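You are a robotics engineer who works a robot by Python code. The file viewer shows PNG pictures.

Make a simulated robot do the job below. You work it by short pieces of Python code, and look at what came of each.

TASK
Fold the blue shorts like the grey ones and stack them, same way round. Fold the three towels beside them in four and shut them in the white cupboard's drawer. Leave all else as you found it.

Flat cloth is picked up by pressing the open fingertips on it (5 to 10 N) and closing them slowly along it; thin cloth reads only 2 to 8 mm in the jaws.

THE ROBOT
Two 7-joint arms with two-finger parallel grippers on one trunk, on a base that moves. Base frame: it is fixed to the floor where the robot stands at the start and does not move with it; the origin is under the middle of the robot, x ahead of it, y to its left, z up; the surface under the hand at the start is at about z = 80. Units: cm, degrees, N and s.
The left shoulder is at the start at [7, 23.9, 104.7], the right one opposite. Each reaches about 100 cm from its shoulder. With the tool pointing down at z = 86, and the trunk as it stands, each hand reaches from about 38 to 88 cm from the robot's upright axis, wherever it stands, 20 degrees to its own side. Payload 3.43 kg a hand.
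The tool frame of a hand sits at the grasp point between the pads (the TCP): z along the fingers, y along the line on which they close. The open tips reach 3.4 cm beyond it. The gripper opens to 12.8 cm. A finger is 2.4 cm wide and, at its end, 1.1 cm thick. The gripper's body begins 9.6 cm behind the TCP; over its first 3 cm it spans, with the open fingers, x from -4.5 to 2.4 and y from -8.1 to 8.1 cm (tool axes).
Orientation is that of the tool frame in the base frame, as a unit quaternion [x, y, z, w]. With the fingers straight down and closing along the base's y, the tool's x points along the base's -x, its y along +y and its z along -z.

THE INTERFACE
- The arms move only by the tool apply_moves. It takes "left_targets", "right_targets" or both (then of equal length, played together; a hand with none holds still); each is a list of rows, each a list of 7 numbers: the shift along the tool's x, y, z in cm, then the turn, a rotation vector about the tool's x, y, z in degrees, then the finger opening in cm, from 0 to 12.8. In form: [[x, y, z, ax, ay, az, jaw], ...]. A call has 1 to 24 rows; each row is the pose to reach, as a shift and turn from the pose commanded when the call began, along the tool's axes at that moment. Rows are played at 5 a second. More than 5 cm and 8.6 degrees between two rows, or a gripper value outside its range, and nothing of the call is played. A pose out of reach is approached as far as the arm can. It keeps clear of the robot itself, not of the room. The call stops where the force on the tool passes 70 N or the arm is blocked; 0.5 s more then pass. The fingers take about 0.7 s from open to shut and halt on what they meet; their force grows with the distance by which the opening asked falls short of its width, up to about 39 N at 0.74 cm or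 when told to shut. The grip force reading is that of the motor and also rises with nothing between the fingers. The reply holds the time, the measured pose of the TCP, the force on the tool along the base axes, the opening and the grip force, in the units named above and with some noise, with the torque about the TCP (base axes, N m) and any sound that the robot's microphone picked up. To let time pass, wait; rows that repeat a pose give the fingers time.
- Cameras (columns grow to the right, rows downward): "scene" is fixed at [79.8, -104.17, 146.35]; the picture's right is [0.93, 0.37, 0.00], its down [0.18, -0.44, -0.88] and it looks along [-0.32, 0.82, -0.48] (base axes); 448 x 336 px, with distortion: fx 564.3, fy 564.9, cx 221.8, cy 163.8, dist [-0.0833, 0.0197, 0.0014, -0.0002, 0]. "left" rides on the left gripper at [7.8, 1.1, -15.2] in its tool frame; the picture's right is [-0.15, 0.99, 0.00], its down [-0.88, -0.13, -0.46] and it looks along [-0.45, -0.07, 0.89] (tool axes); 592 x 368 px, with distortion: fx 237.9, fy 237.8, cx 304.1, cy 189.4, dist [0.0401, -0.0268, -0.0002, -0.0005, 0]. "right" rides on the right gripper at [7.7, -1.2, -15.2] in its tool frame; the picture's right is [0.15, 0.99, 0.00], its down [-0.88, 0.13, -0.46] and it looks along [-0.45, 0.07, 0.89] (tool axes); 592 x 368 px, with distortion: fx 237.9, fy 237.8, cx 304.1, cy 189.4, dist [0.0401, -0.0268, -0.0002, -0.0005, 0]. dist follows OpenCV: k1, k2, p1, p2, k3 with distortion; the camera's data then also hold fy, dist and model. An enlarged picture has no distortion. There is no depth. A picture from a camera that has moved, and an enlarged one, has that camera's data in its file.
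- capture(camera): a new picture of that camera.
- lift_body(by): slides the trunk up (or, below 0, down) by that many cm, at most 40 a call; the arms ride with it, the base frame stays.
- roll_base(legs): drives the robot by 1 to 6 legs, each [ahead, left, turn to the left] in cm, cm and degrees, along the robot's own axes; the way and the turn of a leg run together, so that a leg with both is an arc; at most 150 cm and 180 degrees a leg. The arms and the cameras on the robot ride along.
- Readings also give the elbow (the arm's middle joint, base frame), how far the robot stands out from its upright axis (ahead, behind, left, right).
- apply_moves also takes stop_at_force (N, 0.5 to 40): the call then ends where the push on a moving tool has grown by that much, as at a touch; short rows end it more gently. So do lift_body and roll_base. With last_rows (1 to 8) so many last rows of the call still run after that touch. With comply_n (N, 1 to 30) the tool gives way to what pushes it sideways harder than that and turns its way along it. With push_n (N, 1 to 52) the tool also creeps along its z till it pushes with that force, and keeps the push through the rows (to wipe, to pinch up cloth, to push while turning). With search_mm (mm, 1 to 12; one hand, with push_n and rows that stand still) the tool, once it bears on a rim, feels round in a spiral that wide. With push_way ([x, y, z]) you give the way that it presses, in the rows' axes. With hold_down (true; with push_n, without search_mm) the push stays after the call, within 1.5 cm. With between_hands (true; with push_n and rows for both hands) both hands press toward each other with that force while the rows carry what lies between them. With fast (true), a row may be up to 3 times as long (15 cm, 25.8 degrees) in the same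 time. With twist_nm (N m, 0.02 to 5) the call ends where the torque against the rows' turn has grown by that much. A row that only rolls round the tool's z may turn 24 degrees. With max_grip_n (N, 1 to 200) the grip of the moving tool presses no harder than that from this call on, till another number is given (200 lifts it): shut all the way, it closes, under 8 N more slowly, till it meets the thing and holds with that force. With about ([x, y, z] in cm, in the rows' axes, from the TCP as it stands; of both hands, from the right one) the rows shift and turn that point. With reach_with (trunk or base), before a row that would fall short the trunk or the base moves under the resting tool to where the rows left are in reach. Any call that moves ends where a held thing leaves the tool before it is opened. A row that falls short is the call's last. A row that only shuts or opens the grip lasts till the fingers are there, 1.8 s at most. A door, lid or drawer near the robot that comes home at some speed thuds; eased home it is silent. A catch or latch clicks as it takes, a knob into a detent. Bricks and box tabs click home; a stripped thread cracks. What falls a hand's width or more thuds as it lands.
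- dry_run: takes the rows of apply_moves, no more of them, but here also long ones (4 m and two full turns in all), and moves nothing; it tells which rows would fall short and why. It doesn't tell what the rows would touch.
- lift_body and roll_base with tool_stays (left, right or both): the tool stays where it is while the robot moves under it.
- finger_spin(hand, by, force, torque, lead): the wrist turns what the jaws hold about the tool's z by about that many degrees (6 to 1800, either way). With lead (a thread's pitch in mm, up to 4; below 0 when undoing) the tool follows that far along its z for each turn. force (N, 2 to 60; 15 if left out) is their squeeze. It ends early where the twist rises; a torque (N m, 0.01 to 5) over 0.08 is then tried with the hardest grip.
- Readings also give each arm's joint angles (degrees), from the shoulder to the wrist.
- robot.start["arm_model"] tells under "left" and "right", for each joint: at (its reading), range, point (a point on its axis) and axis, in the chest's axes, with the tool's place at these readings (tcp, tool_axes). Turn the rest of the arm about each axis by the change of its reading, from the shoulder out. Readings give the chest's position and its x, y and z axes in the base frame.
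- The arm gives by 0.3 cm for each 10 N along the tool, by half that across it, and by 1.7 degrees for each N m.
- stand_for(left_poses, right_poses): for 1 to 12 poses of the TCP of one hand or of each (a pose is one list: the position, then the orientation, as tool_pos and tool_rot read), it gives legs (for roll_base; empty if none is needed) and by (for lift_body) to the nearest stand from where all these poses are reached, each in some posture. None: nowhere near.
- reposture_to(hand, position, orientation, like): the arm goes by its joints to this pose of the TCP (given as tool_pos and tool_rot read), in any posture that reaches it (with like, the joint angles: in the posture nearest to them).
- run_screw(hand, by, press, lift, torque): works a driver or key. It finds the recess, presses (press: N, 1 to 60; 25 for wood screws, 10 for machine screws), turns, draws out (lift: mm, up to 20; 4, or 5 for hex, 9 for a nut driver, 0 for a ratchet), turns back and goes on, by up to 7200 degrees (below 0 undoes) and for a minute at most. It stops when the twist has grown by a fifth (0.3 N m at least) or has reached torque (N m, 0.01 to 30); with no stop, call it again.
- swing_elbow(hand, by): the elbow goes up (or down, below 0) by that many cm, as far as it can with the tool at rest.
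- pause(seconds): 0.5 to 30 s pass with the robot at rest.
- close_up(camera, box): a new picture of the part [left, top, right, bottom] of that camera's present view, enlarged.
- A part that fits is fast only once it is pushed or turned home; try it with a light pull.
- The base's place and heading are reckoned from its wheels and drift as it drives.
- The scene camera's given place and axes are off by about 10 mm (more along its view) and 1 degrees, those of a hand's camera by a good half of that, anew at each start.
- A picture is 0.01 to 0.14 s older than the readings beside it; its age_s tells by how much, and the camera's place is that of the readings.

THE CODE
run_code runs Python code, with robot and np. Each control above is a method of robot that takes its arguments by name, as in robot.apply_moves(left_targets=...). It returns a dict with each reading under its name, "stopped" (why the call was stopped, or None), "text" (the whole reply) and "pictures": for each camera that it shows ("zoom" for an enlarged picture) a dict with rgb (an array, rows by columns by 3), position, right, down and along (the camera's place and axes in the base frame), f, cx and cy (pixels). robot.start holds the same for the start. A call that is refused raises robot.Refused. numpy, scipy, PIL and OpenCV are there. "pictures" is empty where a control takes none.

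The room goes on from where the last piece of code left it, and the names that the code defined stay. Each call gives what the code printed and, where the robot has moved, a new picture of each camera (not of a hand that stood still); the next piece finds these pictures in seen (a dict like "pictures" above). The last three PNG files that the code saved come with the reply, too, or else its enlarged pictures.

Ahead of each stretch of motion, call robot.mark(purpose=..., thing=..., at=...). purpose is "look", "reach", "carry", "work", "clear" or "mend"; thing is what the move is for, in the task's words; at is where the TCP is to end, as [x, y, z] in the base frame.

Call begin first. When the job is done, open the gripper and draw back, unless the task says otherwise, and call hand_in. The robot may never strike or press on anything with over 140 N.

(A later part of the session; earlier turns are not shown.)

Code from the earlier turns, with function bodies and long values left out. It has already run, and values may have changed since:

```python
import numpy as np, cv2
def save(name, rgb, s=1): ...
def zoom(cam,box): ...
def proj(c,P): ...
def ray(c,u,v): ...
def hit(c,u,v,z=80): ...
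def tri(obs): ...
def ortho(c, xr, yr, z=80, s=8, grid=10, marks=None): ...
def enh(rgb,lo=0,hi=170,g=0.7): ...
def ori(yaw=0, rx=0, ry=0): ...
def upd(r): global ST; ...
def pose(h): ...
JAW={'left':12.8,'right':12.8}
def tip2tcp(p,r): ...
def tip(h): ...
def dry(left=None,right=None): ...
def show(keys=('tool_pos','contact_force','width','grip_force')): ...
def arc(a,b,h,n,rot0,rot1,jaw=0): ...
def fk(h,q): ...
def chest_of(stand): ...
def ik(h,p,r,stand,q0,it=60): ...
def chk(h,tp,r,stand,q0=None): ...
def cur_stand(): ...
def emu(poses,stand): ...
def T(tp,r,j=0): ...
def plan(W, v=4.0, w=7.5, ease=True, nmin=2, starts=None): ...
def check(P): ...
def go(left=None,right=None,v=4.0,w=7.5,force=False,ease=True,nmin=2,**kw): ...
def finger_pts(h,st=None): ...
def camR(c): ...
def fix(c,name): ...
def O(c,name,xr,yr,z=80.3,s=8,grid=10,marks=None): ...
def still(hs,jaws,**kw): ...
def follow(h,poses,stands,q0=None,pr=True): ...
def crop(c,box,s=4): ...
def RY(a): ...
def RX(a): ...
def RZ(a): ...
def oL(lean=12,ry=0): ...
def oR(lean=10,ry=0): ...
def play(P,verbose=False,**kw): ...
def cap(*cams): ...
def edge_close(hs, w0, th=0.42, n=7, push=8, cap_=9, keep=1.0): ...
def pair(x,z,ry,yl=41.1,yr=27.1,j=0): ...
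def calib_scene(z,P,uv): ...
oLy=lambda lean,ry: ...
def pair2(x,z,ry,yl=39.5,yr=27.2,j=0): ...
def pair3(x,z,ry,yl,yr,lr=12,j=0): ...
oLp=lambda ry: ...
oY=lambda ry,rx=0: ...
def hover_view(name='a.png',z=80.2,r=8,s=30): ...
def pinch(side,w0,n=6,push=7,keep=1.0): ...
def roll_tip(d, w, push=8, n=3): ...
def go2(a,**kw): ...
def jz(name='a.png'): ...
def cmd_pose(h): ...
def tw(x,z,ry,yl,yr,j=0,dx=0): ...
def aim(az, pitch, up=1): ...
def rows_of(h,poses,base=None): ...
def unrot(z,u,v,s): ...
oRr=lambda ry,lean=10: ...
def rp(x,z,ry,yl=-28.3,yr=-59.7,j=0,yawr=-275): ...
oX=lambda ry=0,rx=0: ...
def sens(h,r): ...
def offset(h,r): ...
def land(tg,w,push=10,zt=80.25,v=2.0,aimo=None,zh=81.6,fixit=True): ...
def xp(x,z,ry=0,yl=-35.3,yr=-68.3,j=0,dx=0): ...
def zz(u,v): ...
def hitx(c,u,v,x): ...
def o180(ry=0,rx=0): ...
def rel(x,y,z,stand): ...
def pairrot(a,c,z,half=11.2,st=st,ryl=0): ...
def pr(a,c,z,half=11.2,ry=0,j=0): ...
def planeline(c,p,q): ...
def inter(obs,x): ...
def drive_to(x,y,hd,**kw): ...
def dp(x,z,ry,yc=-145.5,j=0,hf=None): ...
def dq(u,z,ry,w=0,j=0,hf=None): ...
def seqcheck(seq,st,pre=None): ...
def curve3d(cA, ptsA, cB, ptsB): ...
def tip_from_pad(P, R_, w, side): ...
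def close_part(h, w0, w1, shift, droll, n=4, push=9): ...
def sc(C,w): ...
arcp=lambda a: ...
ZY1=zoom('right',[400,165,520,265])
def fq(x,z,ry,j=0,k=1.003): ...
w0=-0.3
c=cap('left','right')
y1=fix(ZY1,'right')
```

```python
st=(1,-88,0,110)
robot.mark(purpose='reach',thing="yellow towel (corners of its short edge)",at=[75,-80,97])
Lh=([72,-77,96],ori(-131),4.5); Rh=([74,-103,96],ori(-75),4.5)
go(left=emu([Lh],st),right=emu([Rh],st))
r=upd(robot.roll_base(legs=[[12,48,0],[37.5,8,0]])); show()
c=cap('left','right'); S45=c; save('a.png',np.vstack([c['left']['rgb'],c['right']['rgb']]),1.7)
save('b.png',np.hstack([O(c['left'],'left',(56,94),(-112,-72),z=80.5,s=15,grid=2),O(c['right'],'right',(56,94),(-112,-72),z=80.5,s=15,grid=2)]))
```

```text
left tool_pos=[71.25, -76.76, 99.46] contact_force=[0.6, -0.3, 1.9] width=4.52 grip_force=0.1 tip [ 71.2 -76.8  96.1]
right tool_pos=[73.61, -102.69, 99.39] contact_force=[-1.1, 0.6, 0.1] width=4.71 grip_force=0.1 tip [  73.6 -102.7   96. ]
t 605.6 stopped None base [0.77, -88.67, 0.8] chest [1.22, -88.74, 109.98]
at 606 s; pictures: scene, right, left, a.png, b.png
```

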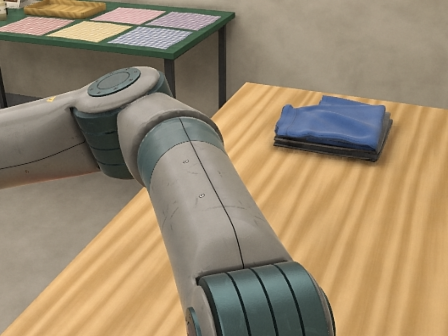

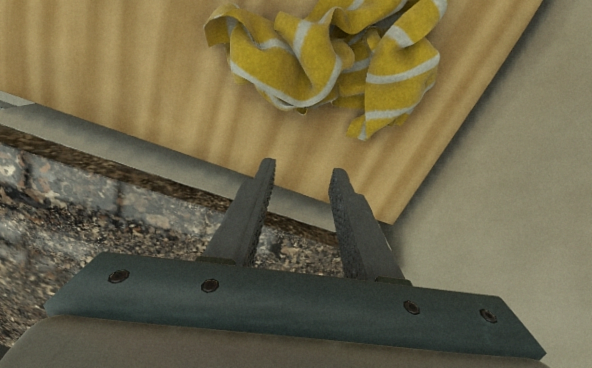

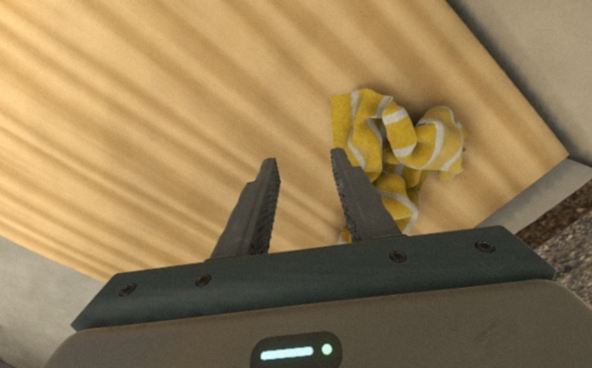

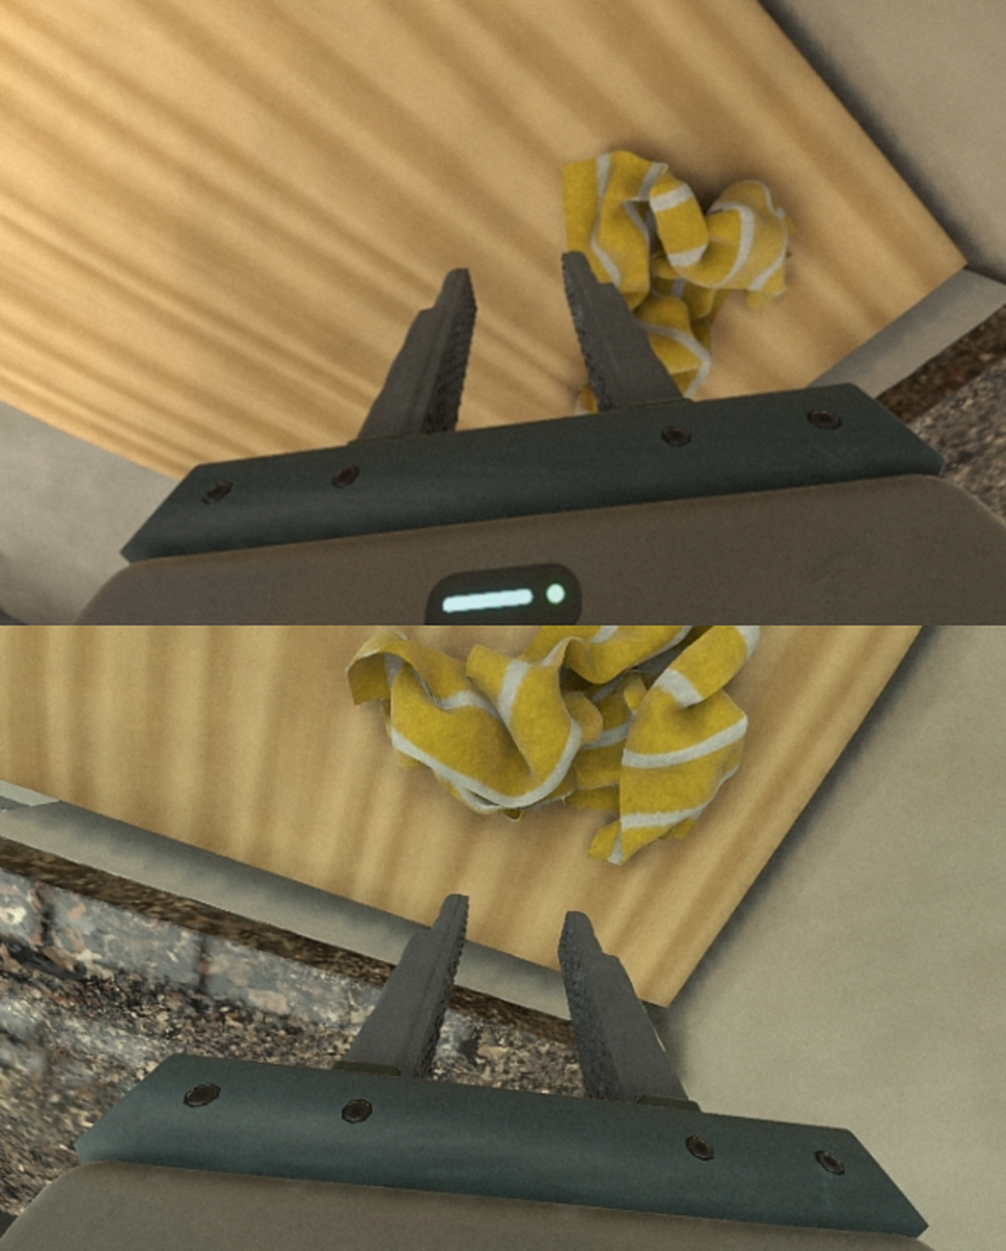

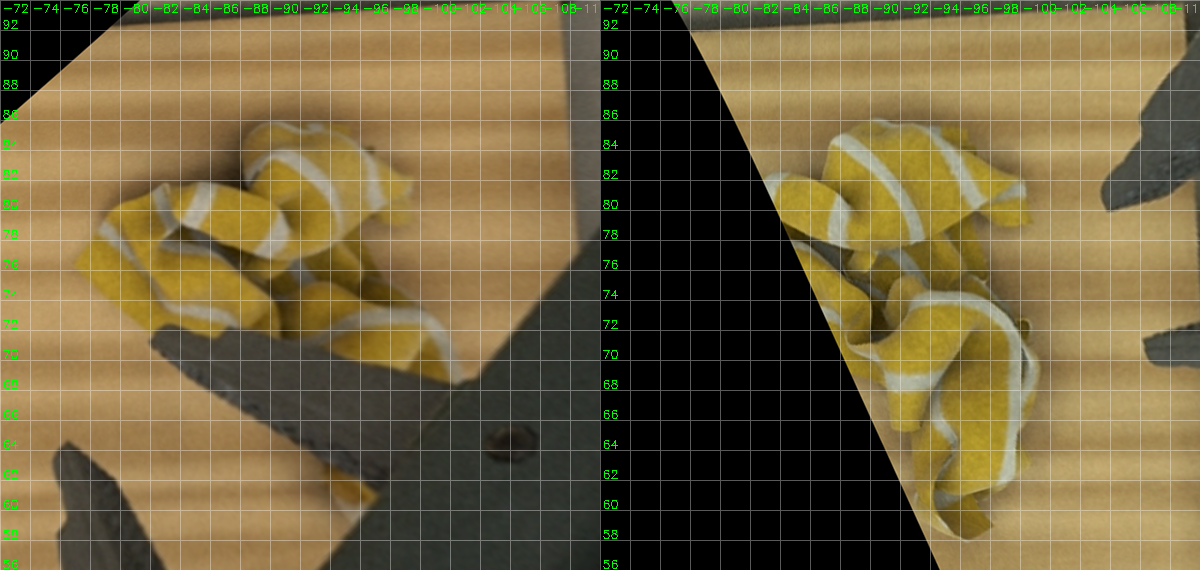

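```python
ZYL=zoom('left',[320,80,420,150]); ZYR=zoom('right',[330,85,430,150]); ZYL2=zoom('left',[400,130,480,190])
save('a.png',ZYL['rgb'],2); save('b.png',ZYR['rgb'],2); save('c.png',ZYL2['rgb'],2)
```

```text
at 606 s; pictures: a.png, b.png, c.png
```

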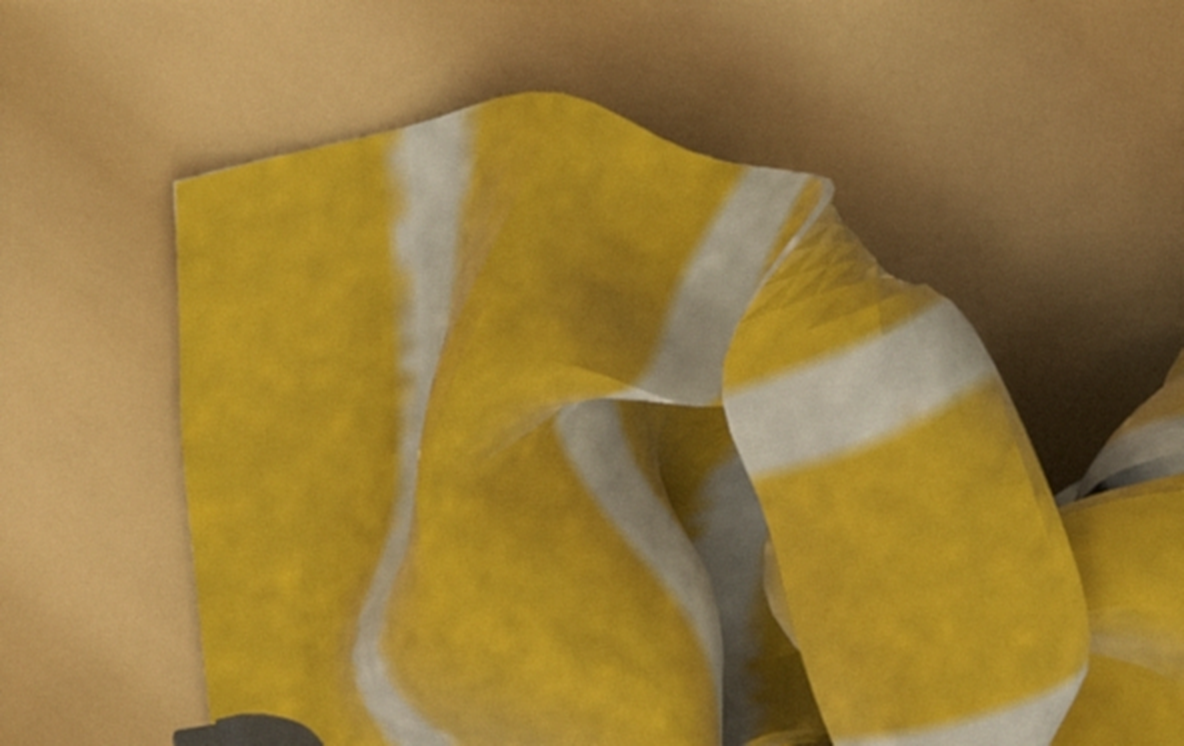

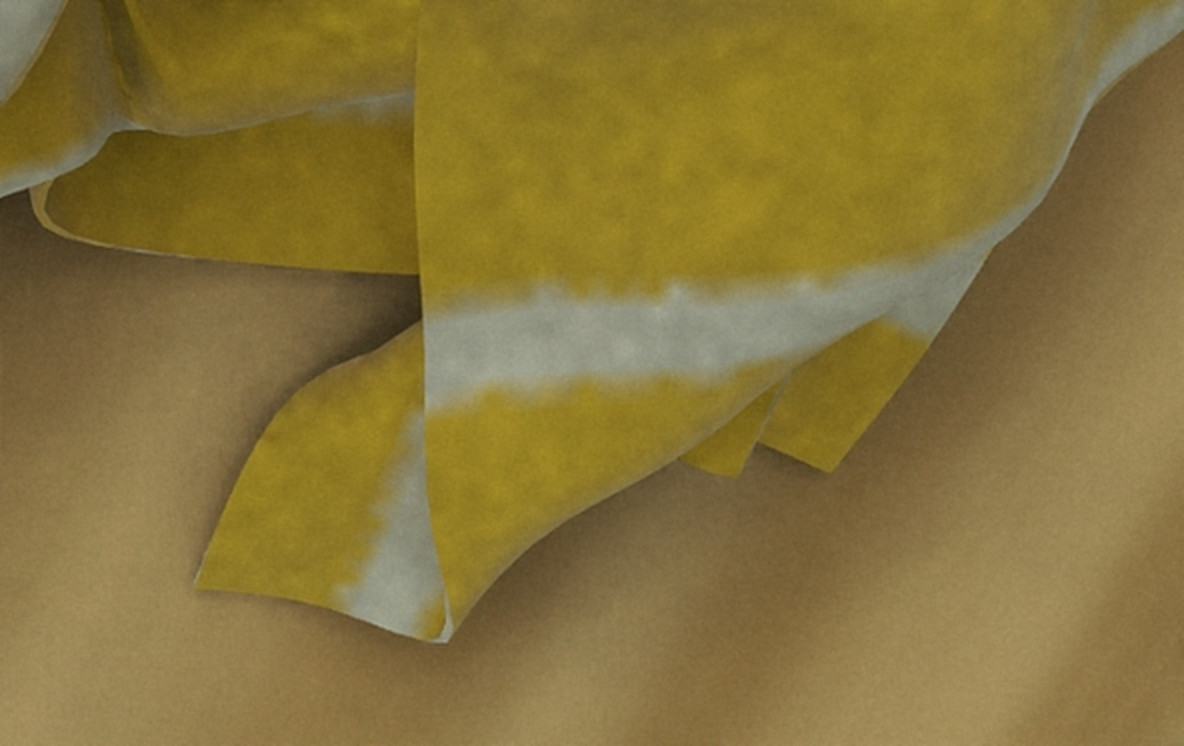

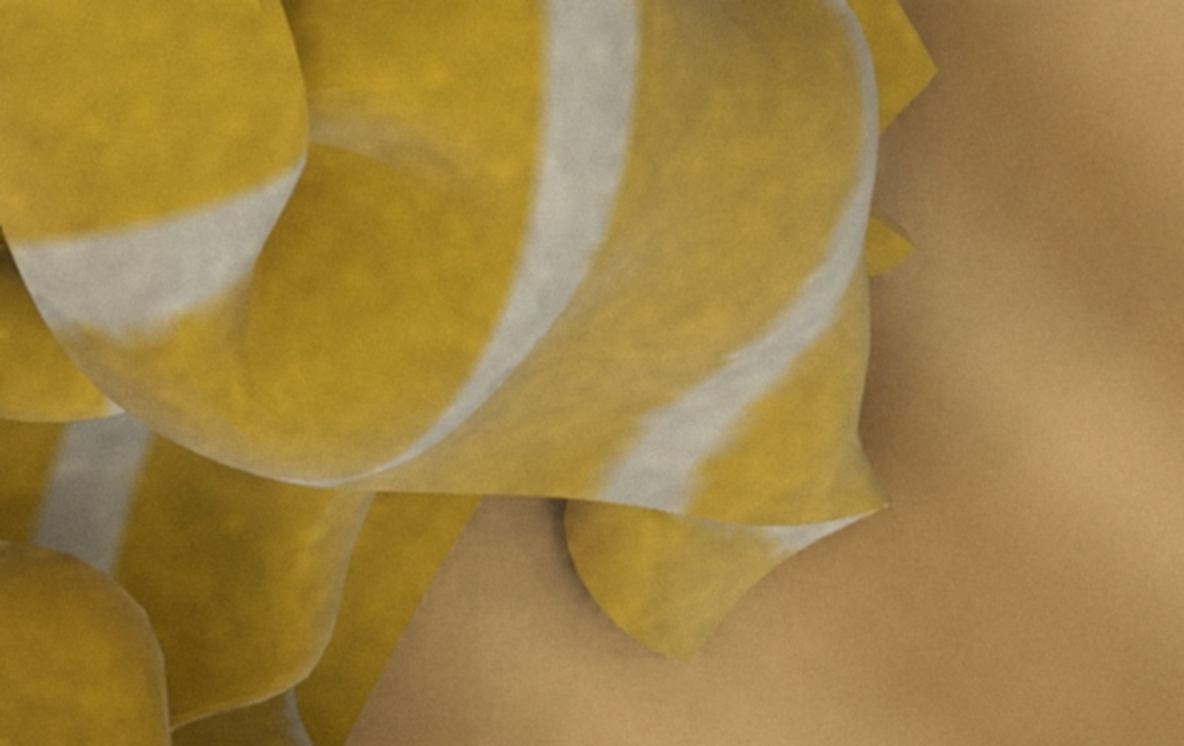

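```python
yl_=fix(ZYL,'left'); yr_=fix(ZYR,'right'); yl2=fix(ZYL2,'left')
print('C2',tri([(yr_,196/2,588/2),(yl2,685/2,660/2)]),hit(yr_,196/2,588/2,80.2),hit(yl2,685/2,660/2,80.2))
print('fold tip',tri([(yr_,447/2,640/2),(yl2,888/2,505/2)]))
print('s2 ends',tri([(yr_,427/2,413/2),(yl2,688/2,514/2)]),tri([(yr_,424/2,315/2),(yl2,603/2,500/2)]))
print('other corner',tri([(yr_,832/2,470/2),(yl2,937/2,70/2)]))
for n,p in {'C1':(174,181),'s1a':(390,131),'s1b':(478,103),'hump':(540,92),'s2':(748,166),'long':(190,520)}.items(): print(n,hit(yl_,p[0]/2,p[1]/2,80.2).round(1))
R_=fix(S45['right'],'right'); print('wall/table far edge',hit(R_,541,2,80.05),hit(R_,393,224,80.05))
save('a.png',O(ZYR,'right',(74,88),(-106,-92),z=80.3,s=50,grid=1)); save('b.png',O(ZYL,'left',(70,84),(-88,-74),z=80.3,s=50,grid=1))
```

```text
C2 (array([  79.55826316, -101.13687817,   78.84750532]), [0.1, 0.1]) [  79.30672808 -100.94270531   80.2       ] [ 79.37077095 -99.97890324  80.2       ]
fold tip (array([  82.41775491, -100.19976895,   80.04553478]), [0.11, 0.11])
s2 ends (array([ 80.56875635, -97.85427784,  80.74011078]), [0.07, 0.07]) (array([ 79.97076234, -96.90660638,  80.72683977]), [0.06, 0.06])
other corner (array([ 86.10832376, -96.47697548,  78.8954094 ]), [0.1, 0.1])
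C1 [ 76.4 -76.9  80.2]
s1a [ 78.6 -78.6  80.2]
s1b [ 79.5 -79.2  80.2]
hump [ 80.1 -79.6  80.2]
s2 [ 81.3 -82.3  80.2]
long [ 73.4 -80.1  80.2]
wall/table far edge [ 92.19828419 -77.95809487  80.05      ] [  94.17250655 -110.90580051   80.05      ]
at 606 s; pictures: a.png, b.png
```

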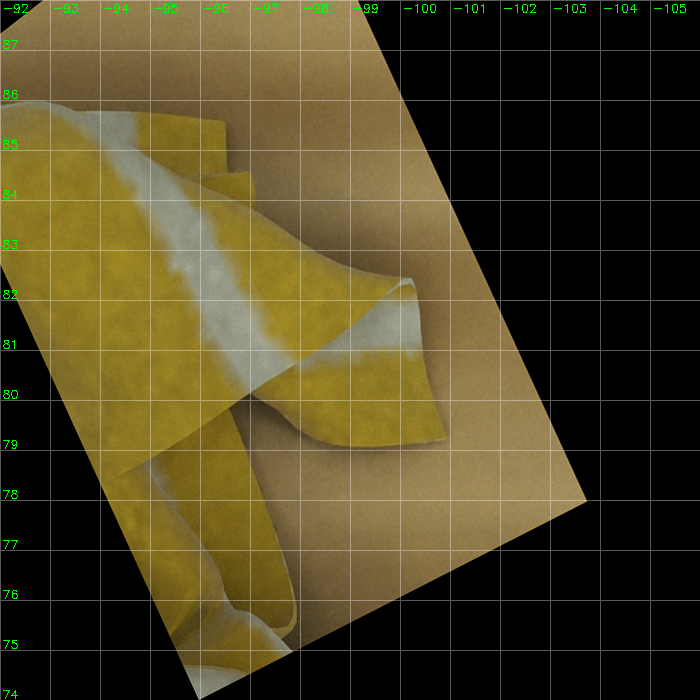

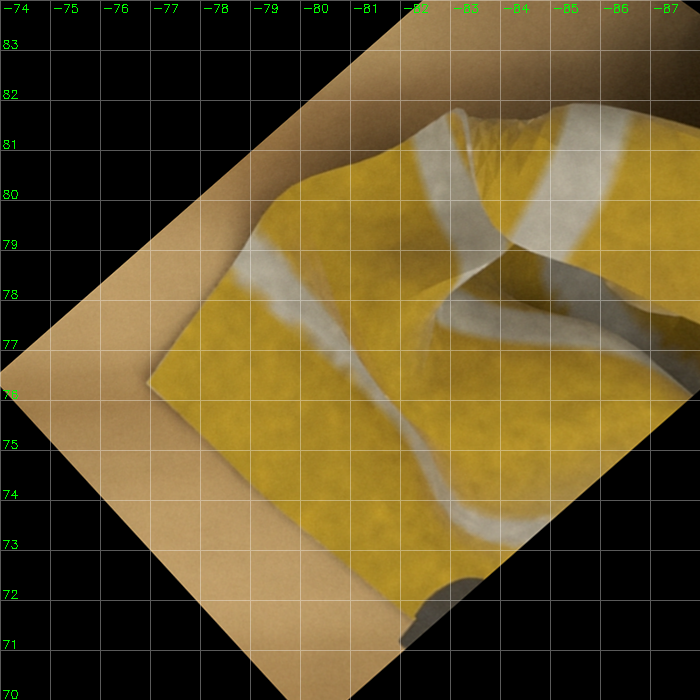

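```python
robot.mark(purpose='reach',thing="yellow towel (corners of its short edge)",at=[77.6,-79.65,83.6])
Rl=ori(-131); Rr=ori(-75)
go(left=[([76.8,-79.2,87],Rl,4.0),([77.6,-79.65,83.5],Rl,4.0)],right=[([78.6,-100.8,87],Rr,0),([79.8,-100.2,83.5],Rr,0)],v=3)
land({'left':((77.6,-79.65),Rl)},4.0,zt=80.25,zh=83.0)
jz('a.png')
```

```text
['left_mean force: [0.05, 0.24, 1.14]', 'right_mean force: [-1.28, 0.41, 0.31]']
['left_mean force: [0.06, -0.73, 8.04]', 'right_mean force: [-0.93, 0.41, 0.31]']
left F 6.9 offset -2.2 of 2.4 tip [ 77.62 -79.67  80.21] slope 0.41
left F 8.2 offset 1.1 of 2.4 tip [ 77.67 -79.68  80.22] slope -0.26
at 613 s; pictures: scene, right, left, a.png
```

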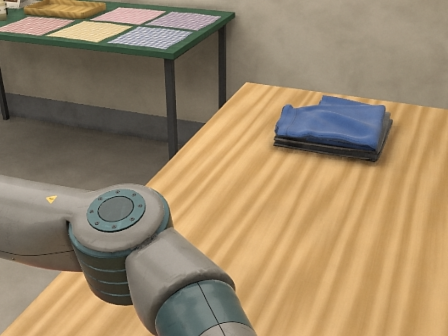

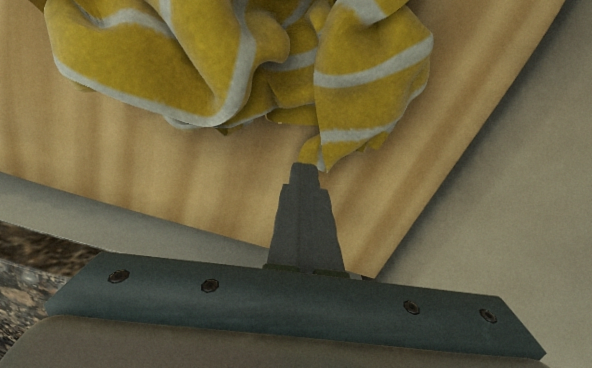

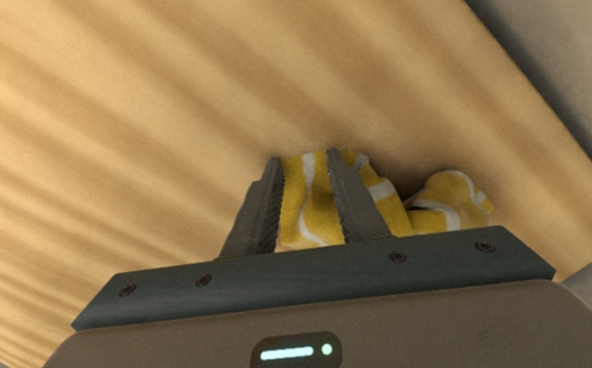

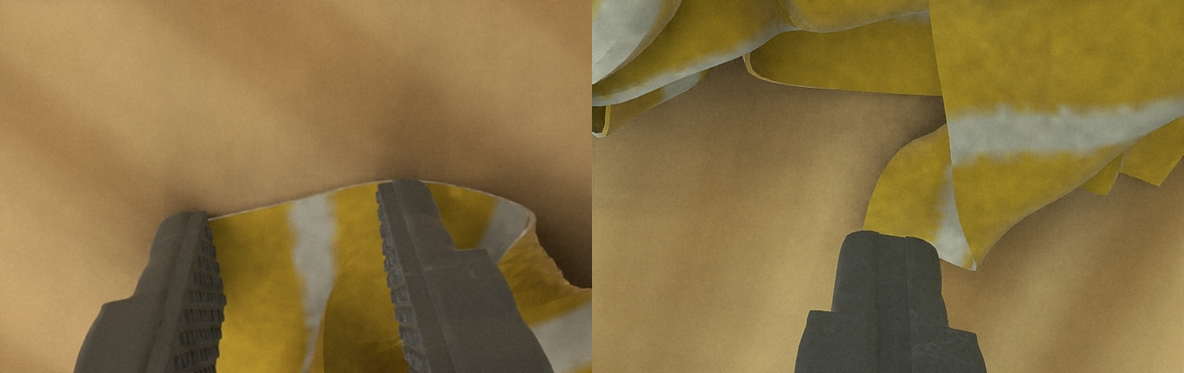

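```python
robot.mark(purpose='work',thing="yellow towel (pinch one corner, draw the other free)",at=[74.8,-102.2,83.6])
pinch({'left':0},4.0,n=8,push=10)
go(right=[([79.8,-100.2,80.6],Rr,0),([79.8,-100.2,79.95],Rr,0)],v=1.2)
d=Rr.inv().apply([-5.2,-2.0,0])
r=upd(robot.apply_moves(right_targets=[[float(d[0]*f),float(d[1]*f),0,0,0,0,0] for f in (0,0,0.1,0.25,0.42,0.6,0.77,0.92,1,1)],push_n=5)); show()
jz('a.png')
```

```text
left tool_pos=[77.64, -79.66, 83.64] contact_force=[-0.2, -0.8, 10.0] width=0.0 grip_force=30.3 tip [ 77.6 -79.7  80.2]
right tool_pos=[74.62, -102.11, 83.46] contact_force=[0.9, 1.1, 5.7] width=0.0 grip_force=30.7 tip [  74.6 -102.1   80.1]
t 618.8 stopped None base [0.78, -88.67, 0.8] chest [1.06, -88.78, 110.6]
at 619 s; pictures: scene, right, left, a.png
```

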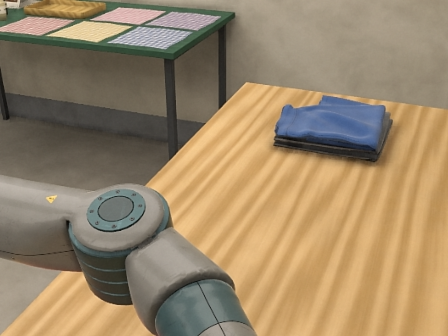

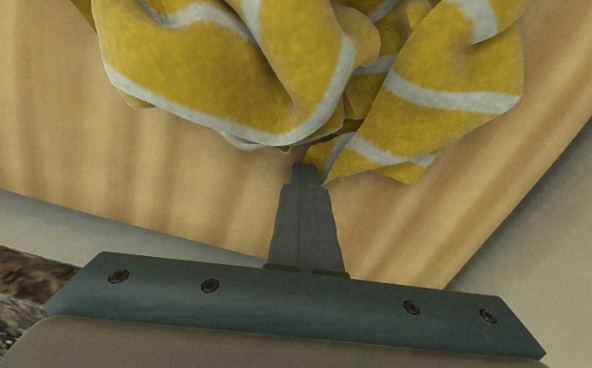

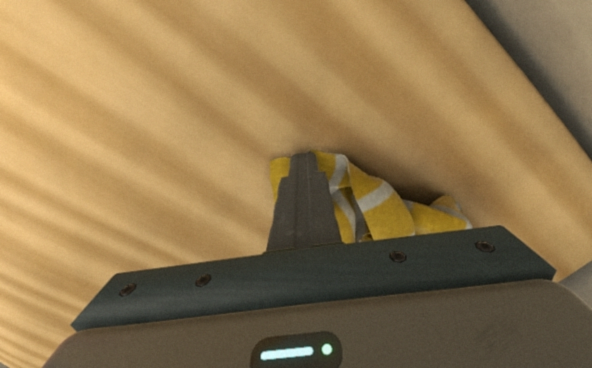

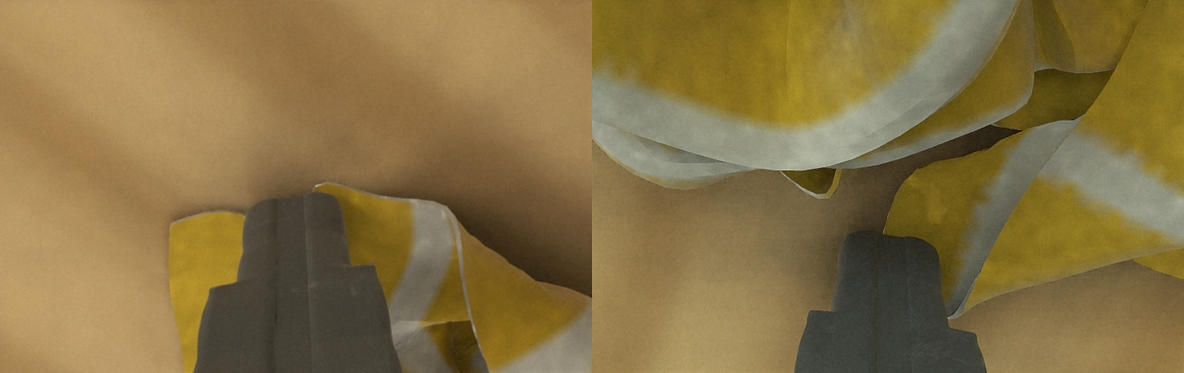

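```python
robot.mark(purpose='mend',thing="yellow towel (its two corners)",at=[77,-79,87])
go(left=[(tip('left')+[0,0,1.0],Rl,0.5),(tip('left')+[-0.5,0.5,4.0],Rl,5.5)],right=[(tip('right')+[0,0,1.0],Rr,0),(tip('right')+[0,0,4],Rr,0)],v=2); show()
ZL=zoom('left',[234,95,394,205]); ZR=zoom('right',[254,100,394,200]); save('c.png',np.hstack([ZL['rgb'],ZR['rgb']]))
save('a.png',O(ZR,'right',(69,83),(-108,-94),z=80.3,s=50,grid=1)); save('b.png',O(ZL,'left',(70,84),(-87,-73),z=80.3,s=50,grid=1))
```

```text
left tool_pos=[77.09, -79.24, 87.51] contact_force=[0.3, -0.5, 1.7] width=5.51 grip_force=0.1 tip [ 77.1 -79.2  84.1]
right tool_pos=[74.7, -102.2, 87.37] contact_force=[-1.0, 0.5, -0.7] width=0.0 grip_force=30.3 tip [  74.7 -102.2   84. ]
t 620.4 stopped None base [0.78, -88.67, 0.8] chest [1.23, -88.77, 110.59]
at 620 s; pictures: scene, right, left, c.png, a.png, b.png
```

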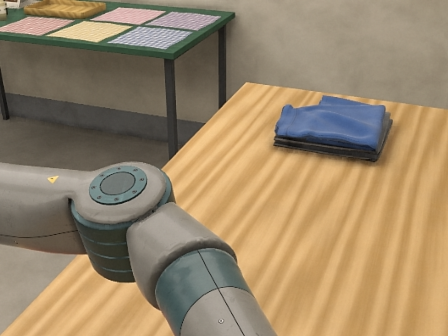

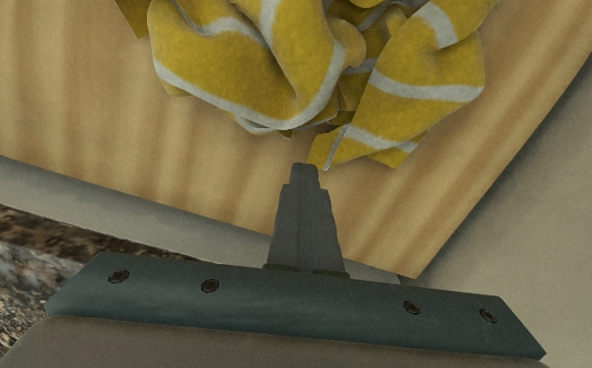

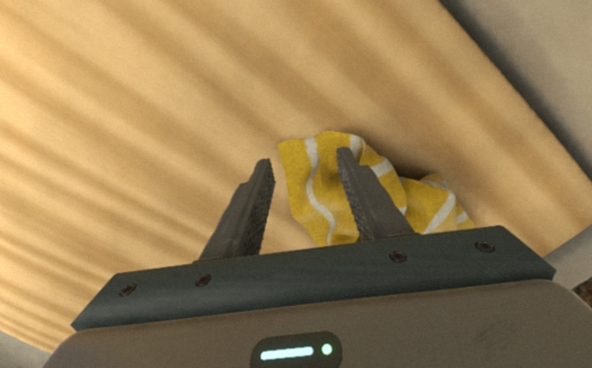

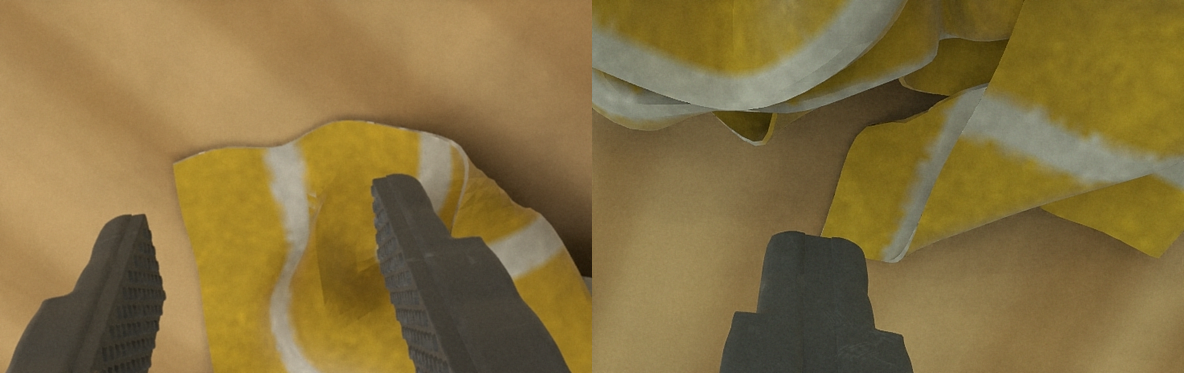

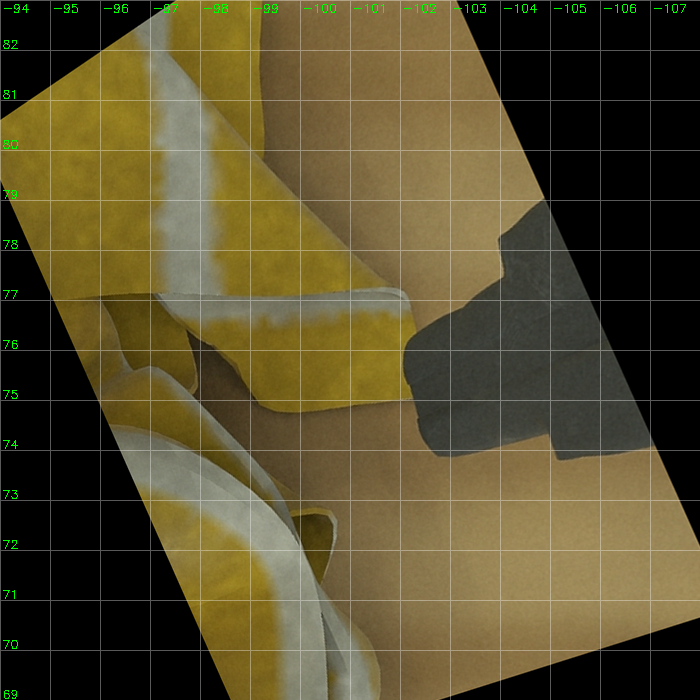

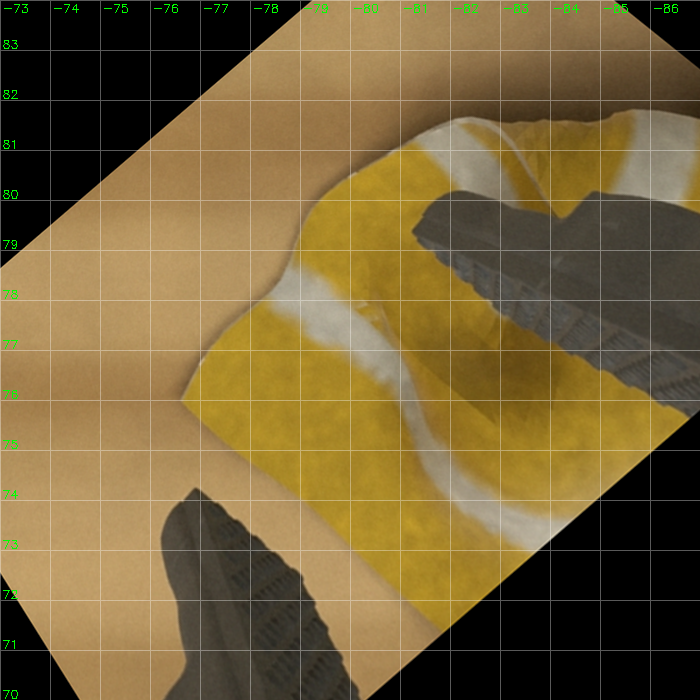

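```python
robot.mark(purpose='mend',thing="yellow towel (its two corners)",at=[77.8,-80,83.6])
Rl=ori(-132); Rr=ori(-88,0,-3)
land({'left':((77.8,-80.0),Rl)},5.0,zt=80.25,zh=82.6,aimo={'left':-0.3})
go(right=[([75.85,-100.95,82.6],Rr,0),([75.85,-100.95,80.7],Rr,0),([75.85,-100.95,80.05],Rr,0)],v=1.3)
js=[0,0,0.9,1.8,2.7,3.6,4.5,5.3,5.3]
r=upd(robot.apply_moves(right_targets=[[0,j/2,0,0,0,0,j] for j in js],push_n=6)); JAW['right']=5.3; show()
jz('a.png'); print(pose('right')[1].apply([0,1,0]))
```

```text
['left_mean force: [0.21, -0.63, 0.77]', 'right_mean force: [-0.97, 0.54, -0.54]']
['left_mean force: [0.7, -0.7, 8.26]', 'right_mean force: [-0.94, 0.49, -0.07]']
left F 7.5 offset -2.4 of 2.9 tip [ 77.79 -79.97  80.2 ] slope 0.08
left F 9.0 offset -0.4 of 2.9 tip [ 77.79 -79.98  80.2 ] slope 0.00
left tool_pos=[77.78, -79.98, 83.6] contact_force=[0.5, -0.6, 8.9] width=4.91 grip_force=0.3 tip [ 77.8 -80.   80.2]
right tool_pos=[78.24, -100.79, 83.58] contact_force=[-3.0, 0.2, 5.3] width=5.33 grip_force=0.5 tip [  78.4 -100.8   80.2]
t 628.9 stopped None base [0.78, -88.67, 0.8] chest [1.05, -88.75, 110.32]
[0.99836385 0.03683781 0.04373321]
at 629 s; pictures: scene, right, left, a.png
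```

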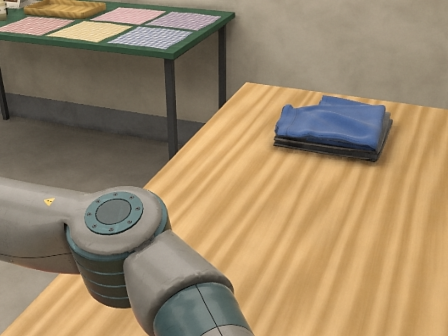

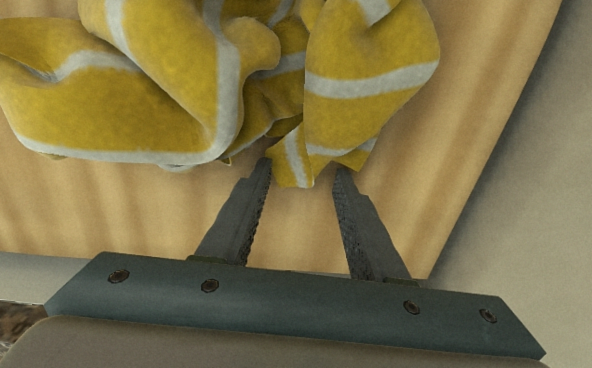

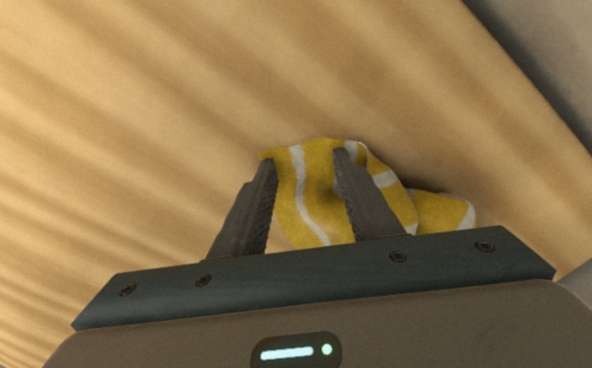

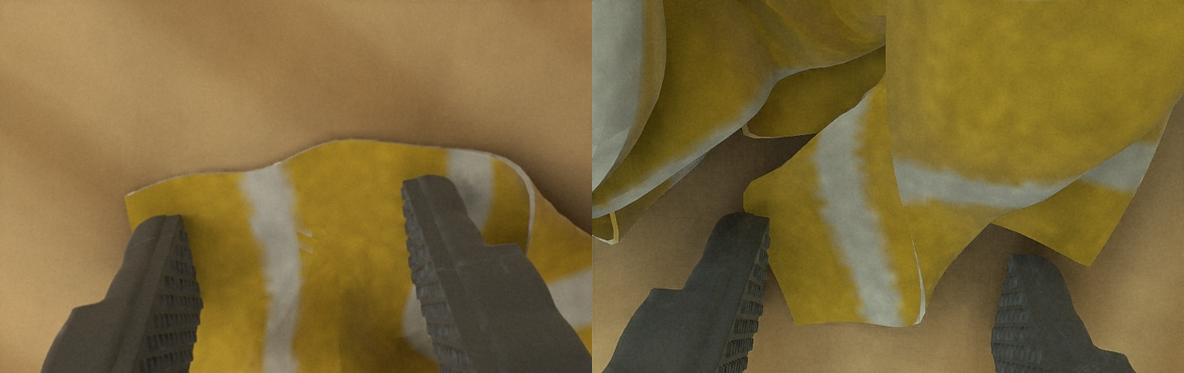

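```python
robot.mark(purpose='work',thing="yellow towel (pinch its left corner)",at=[77.8,-80,83.6])
pinch({'left':0},4.9,n=10,push=10); show(); jz('c.png')
ZR=zoom('right',[234,110,394,210]); save('a.png',O(ZR,'right',(71,85),(-107,-93),z=80.3,s=50,grid=1,marks=finger_pts('right')))
```

```text
left tool_pos=[77.78, -80.05, 83.6] contact_force=[1.3, -0.7, 11.1] width=0.29 grip_force=38.9 tip [ 77.8 -80.   80.2]
right tool_pos=[78.26, -100.8, 83.58] contact_force=[-3.2, 0.6, 5.6] width=5.33 grip_force=0.4 tip [  78.4 -100.8   80.2]
t 631.5 stopped None base [0.78, -88.67, 0.8] chest [1.04, -88.77, 110.32]
at 632 s; pictures: scene, left, c.png, a.png
```

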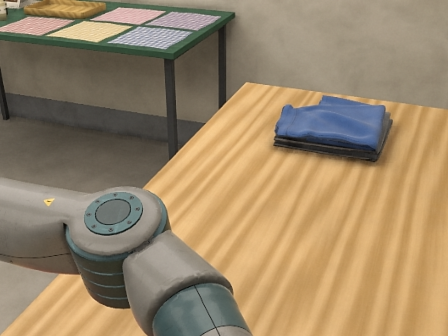

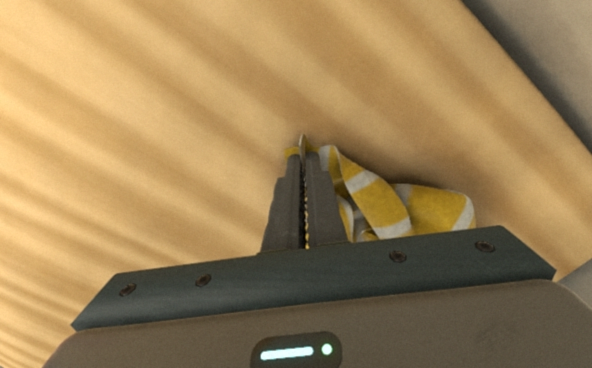

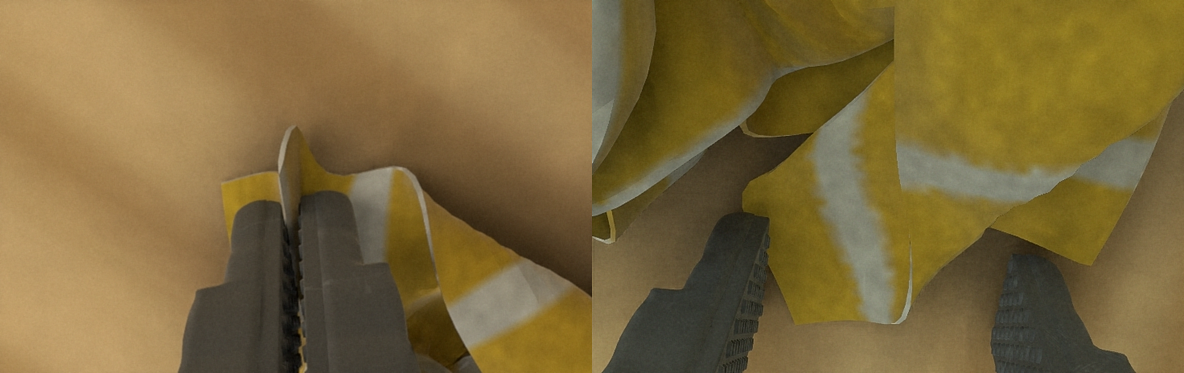

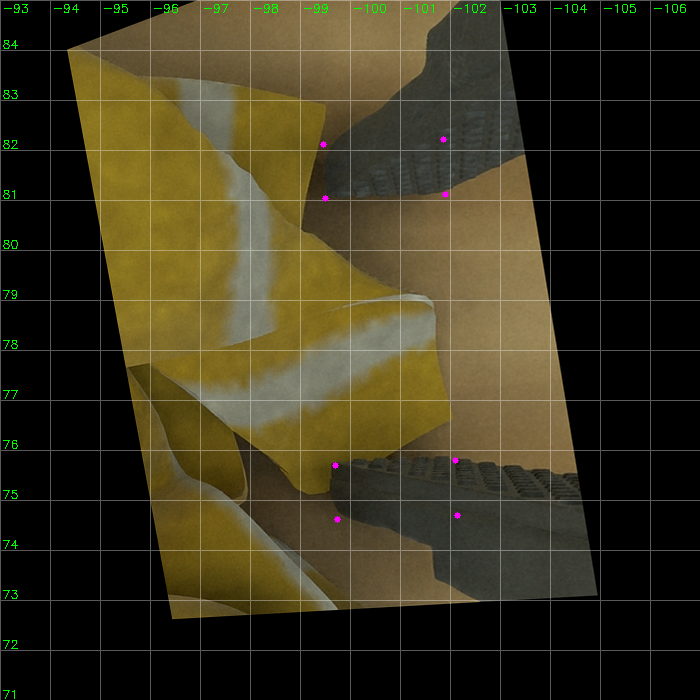

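```python
robot.mark(purpose='work',thing="yellow towel (lift its left corner to free the right one)",at=[82,-78,95])
go(left=[(tip('left')+[0,0,3],Rl,0),([80,-79,89],ori(-150),0),([82,-78,92],ori(-165,0,-8),0)],v=2.5); show()
c=cap('left','right'); save('b.png',np.vstack([c['left']['rgb'],c['right']['rgb']]),1.7); save('a.png',zoom('right',[234,70,394,200])['rgb'],2)
```

```text
left tool_pos=[81.58, -77.99, 95.21] contact_force=[-0.8, -0.7, -0.2] width=0.26 grip_force=39.0 tip [ 82.  -78.   91.8]
right tool_pos=[78.31, -100.79, 83.57] contact_force=[-2.3, 0.5, 6.3] width=5.33 grip_force=0.1 tip [  78.5 -100.8   80.2]
t 633.7 stopped None base [0.78, -88.67, 0.8] chest [1.14, -88.74, 110.66]
at 634 s; pictures: scene, left, b.png, a.png
```

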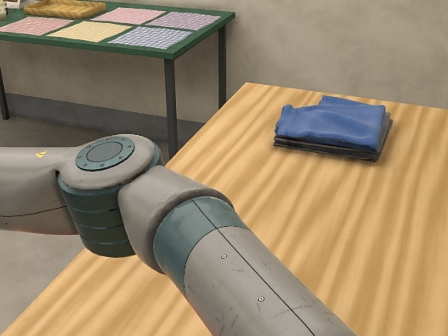

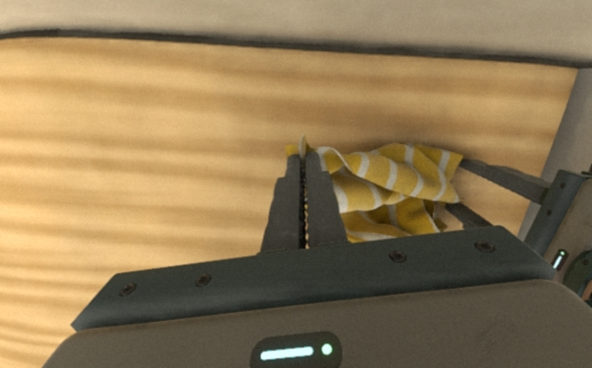

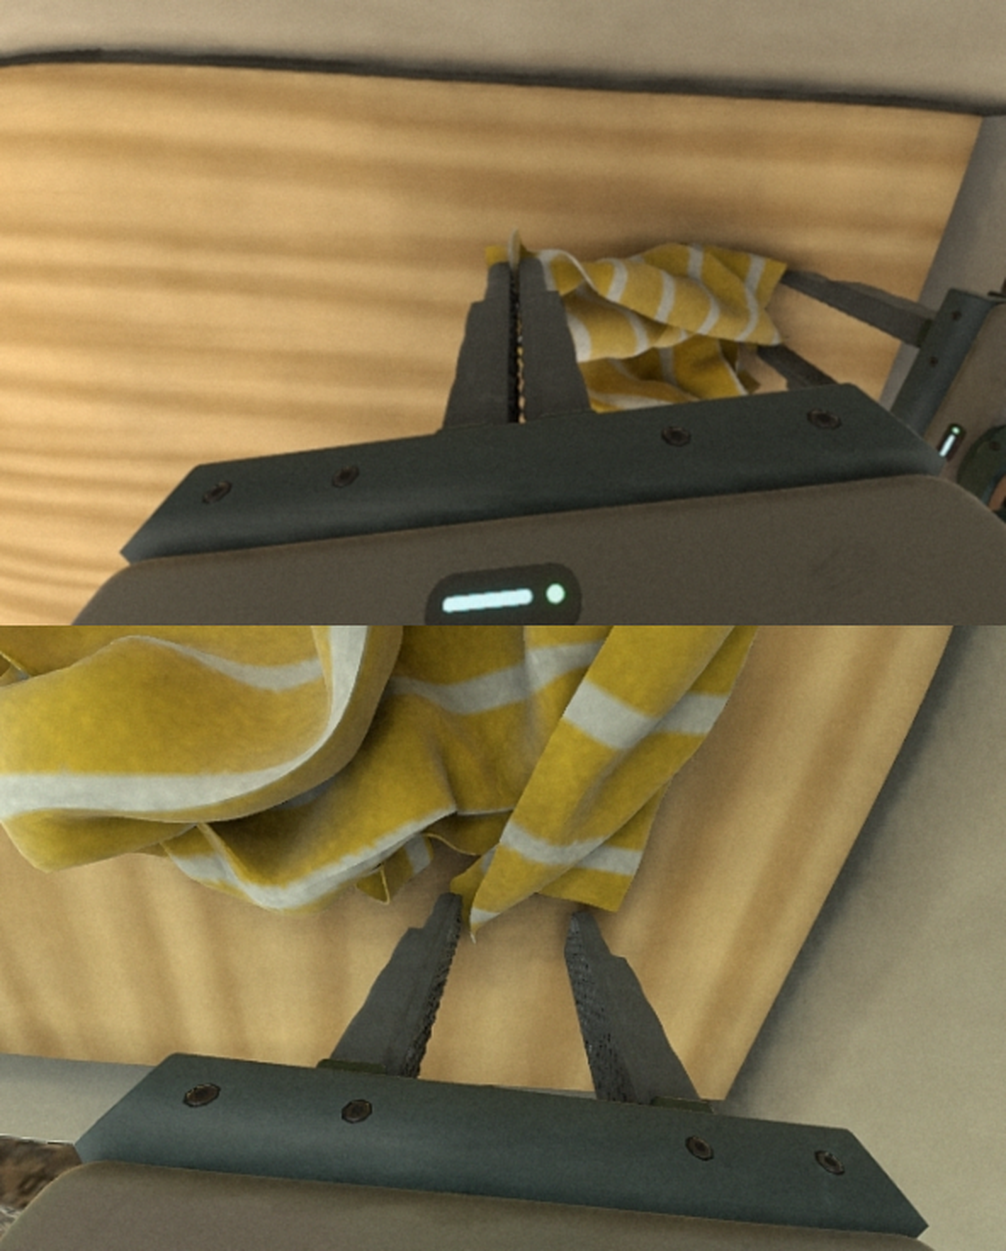

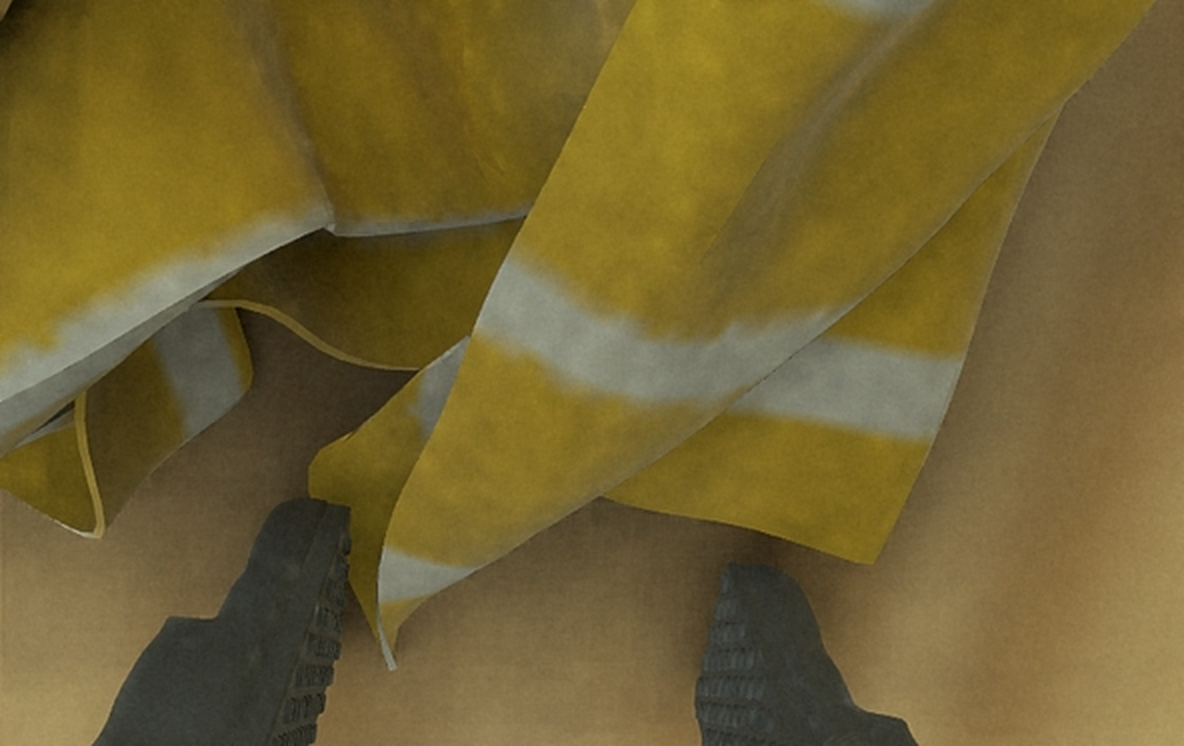

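```python
robot.mark(purpose='work',thing="yellow towel (grip its right corner)",at=[75.8,-101,83.6])
js=[4.5,3.6,2.7,1.8,0.9,0,0]
r=upd(robot.apply_moves(right_targets=[[-0.25*(5.3-j)/5.3,-(5.3-j)/2,0,0,0,0,j] for j in js],push_n=4)); JAW['right']=0; show()
save('a.png',zoom('right',[234,90,394,200])['rgb'],2); save('b.png',zoom('left',[390,130,530,240])['rgb'],2)
```

```text
left tool_pos=[81.58, -77.97, 95.21] contact_force=[-0.6, -0.8, -0.1] width=0.26 grip_force=39.0 tip [ 82.  -78.   91.8]
right tool_pos=[75.77, -101.15, 83.47] contact_force=[0.7, 0.7, 4.2] width=0.18 grip_force=24.7 tip [  76.  -101.2   80.1]
t 635.6 stopped None base [0.78, -88.67, 0.8] chest [1.18, -88.76, 110.66]
at 636 s; pictures: scene, right, a.png, b.png
```

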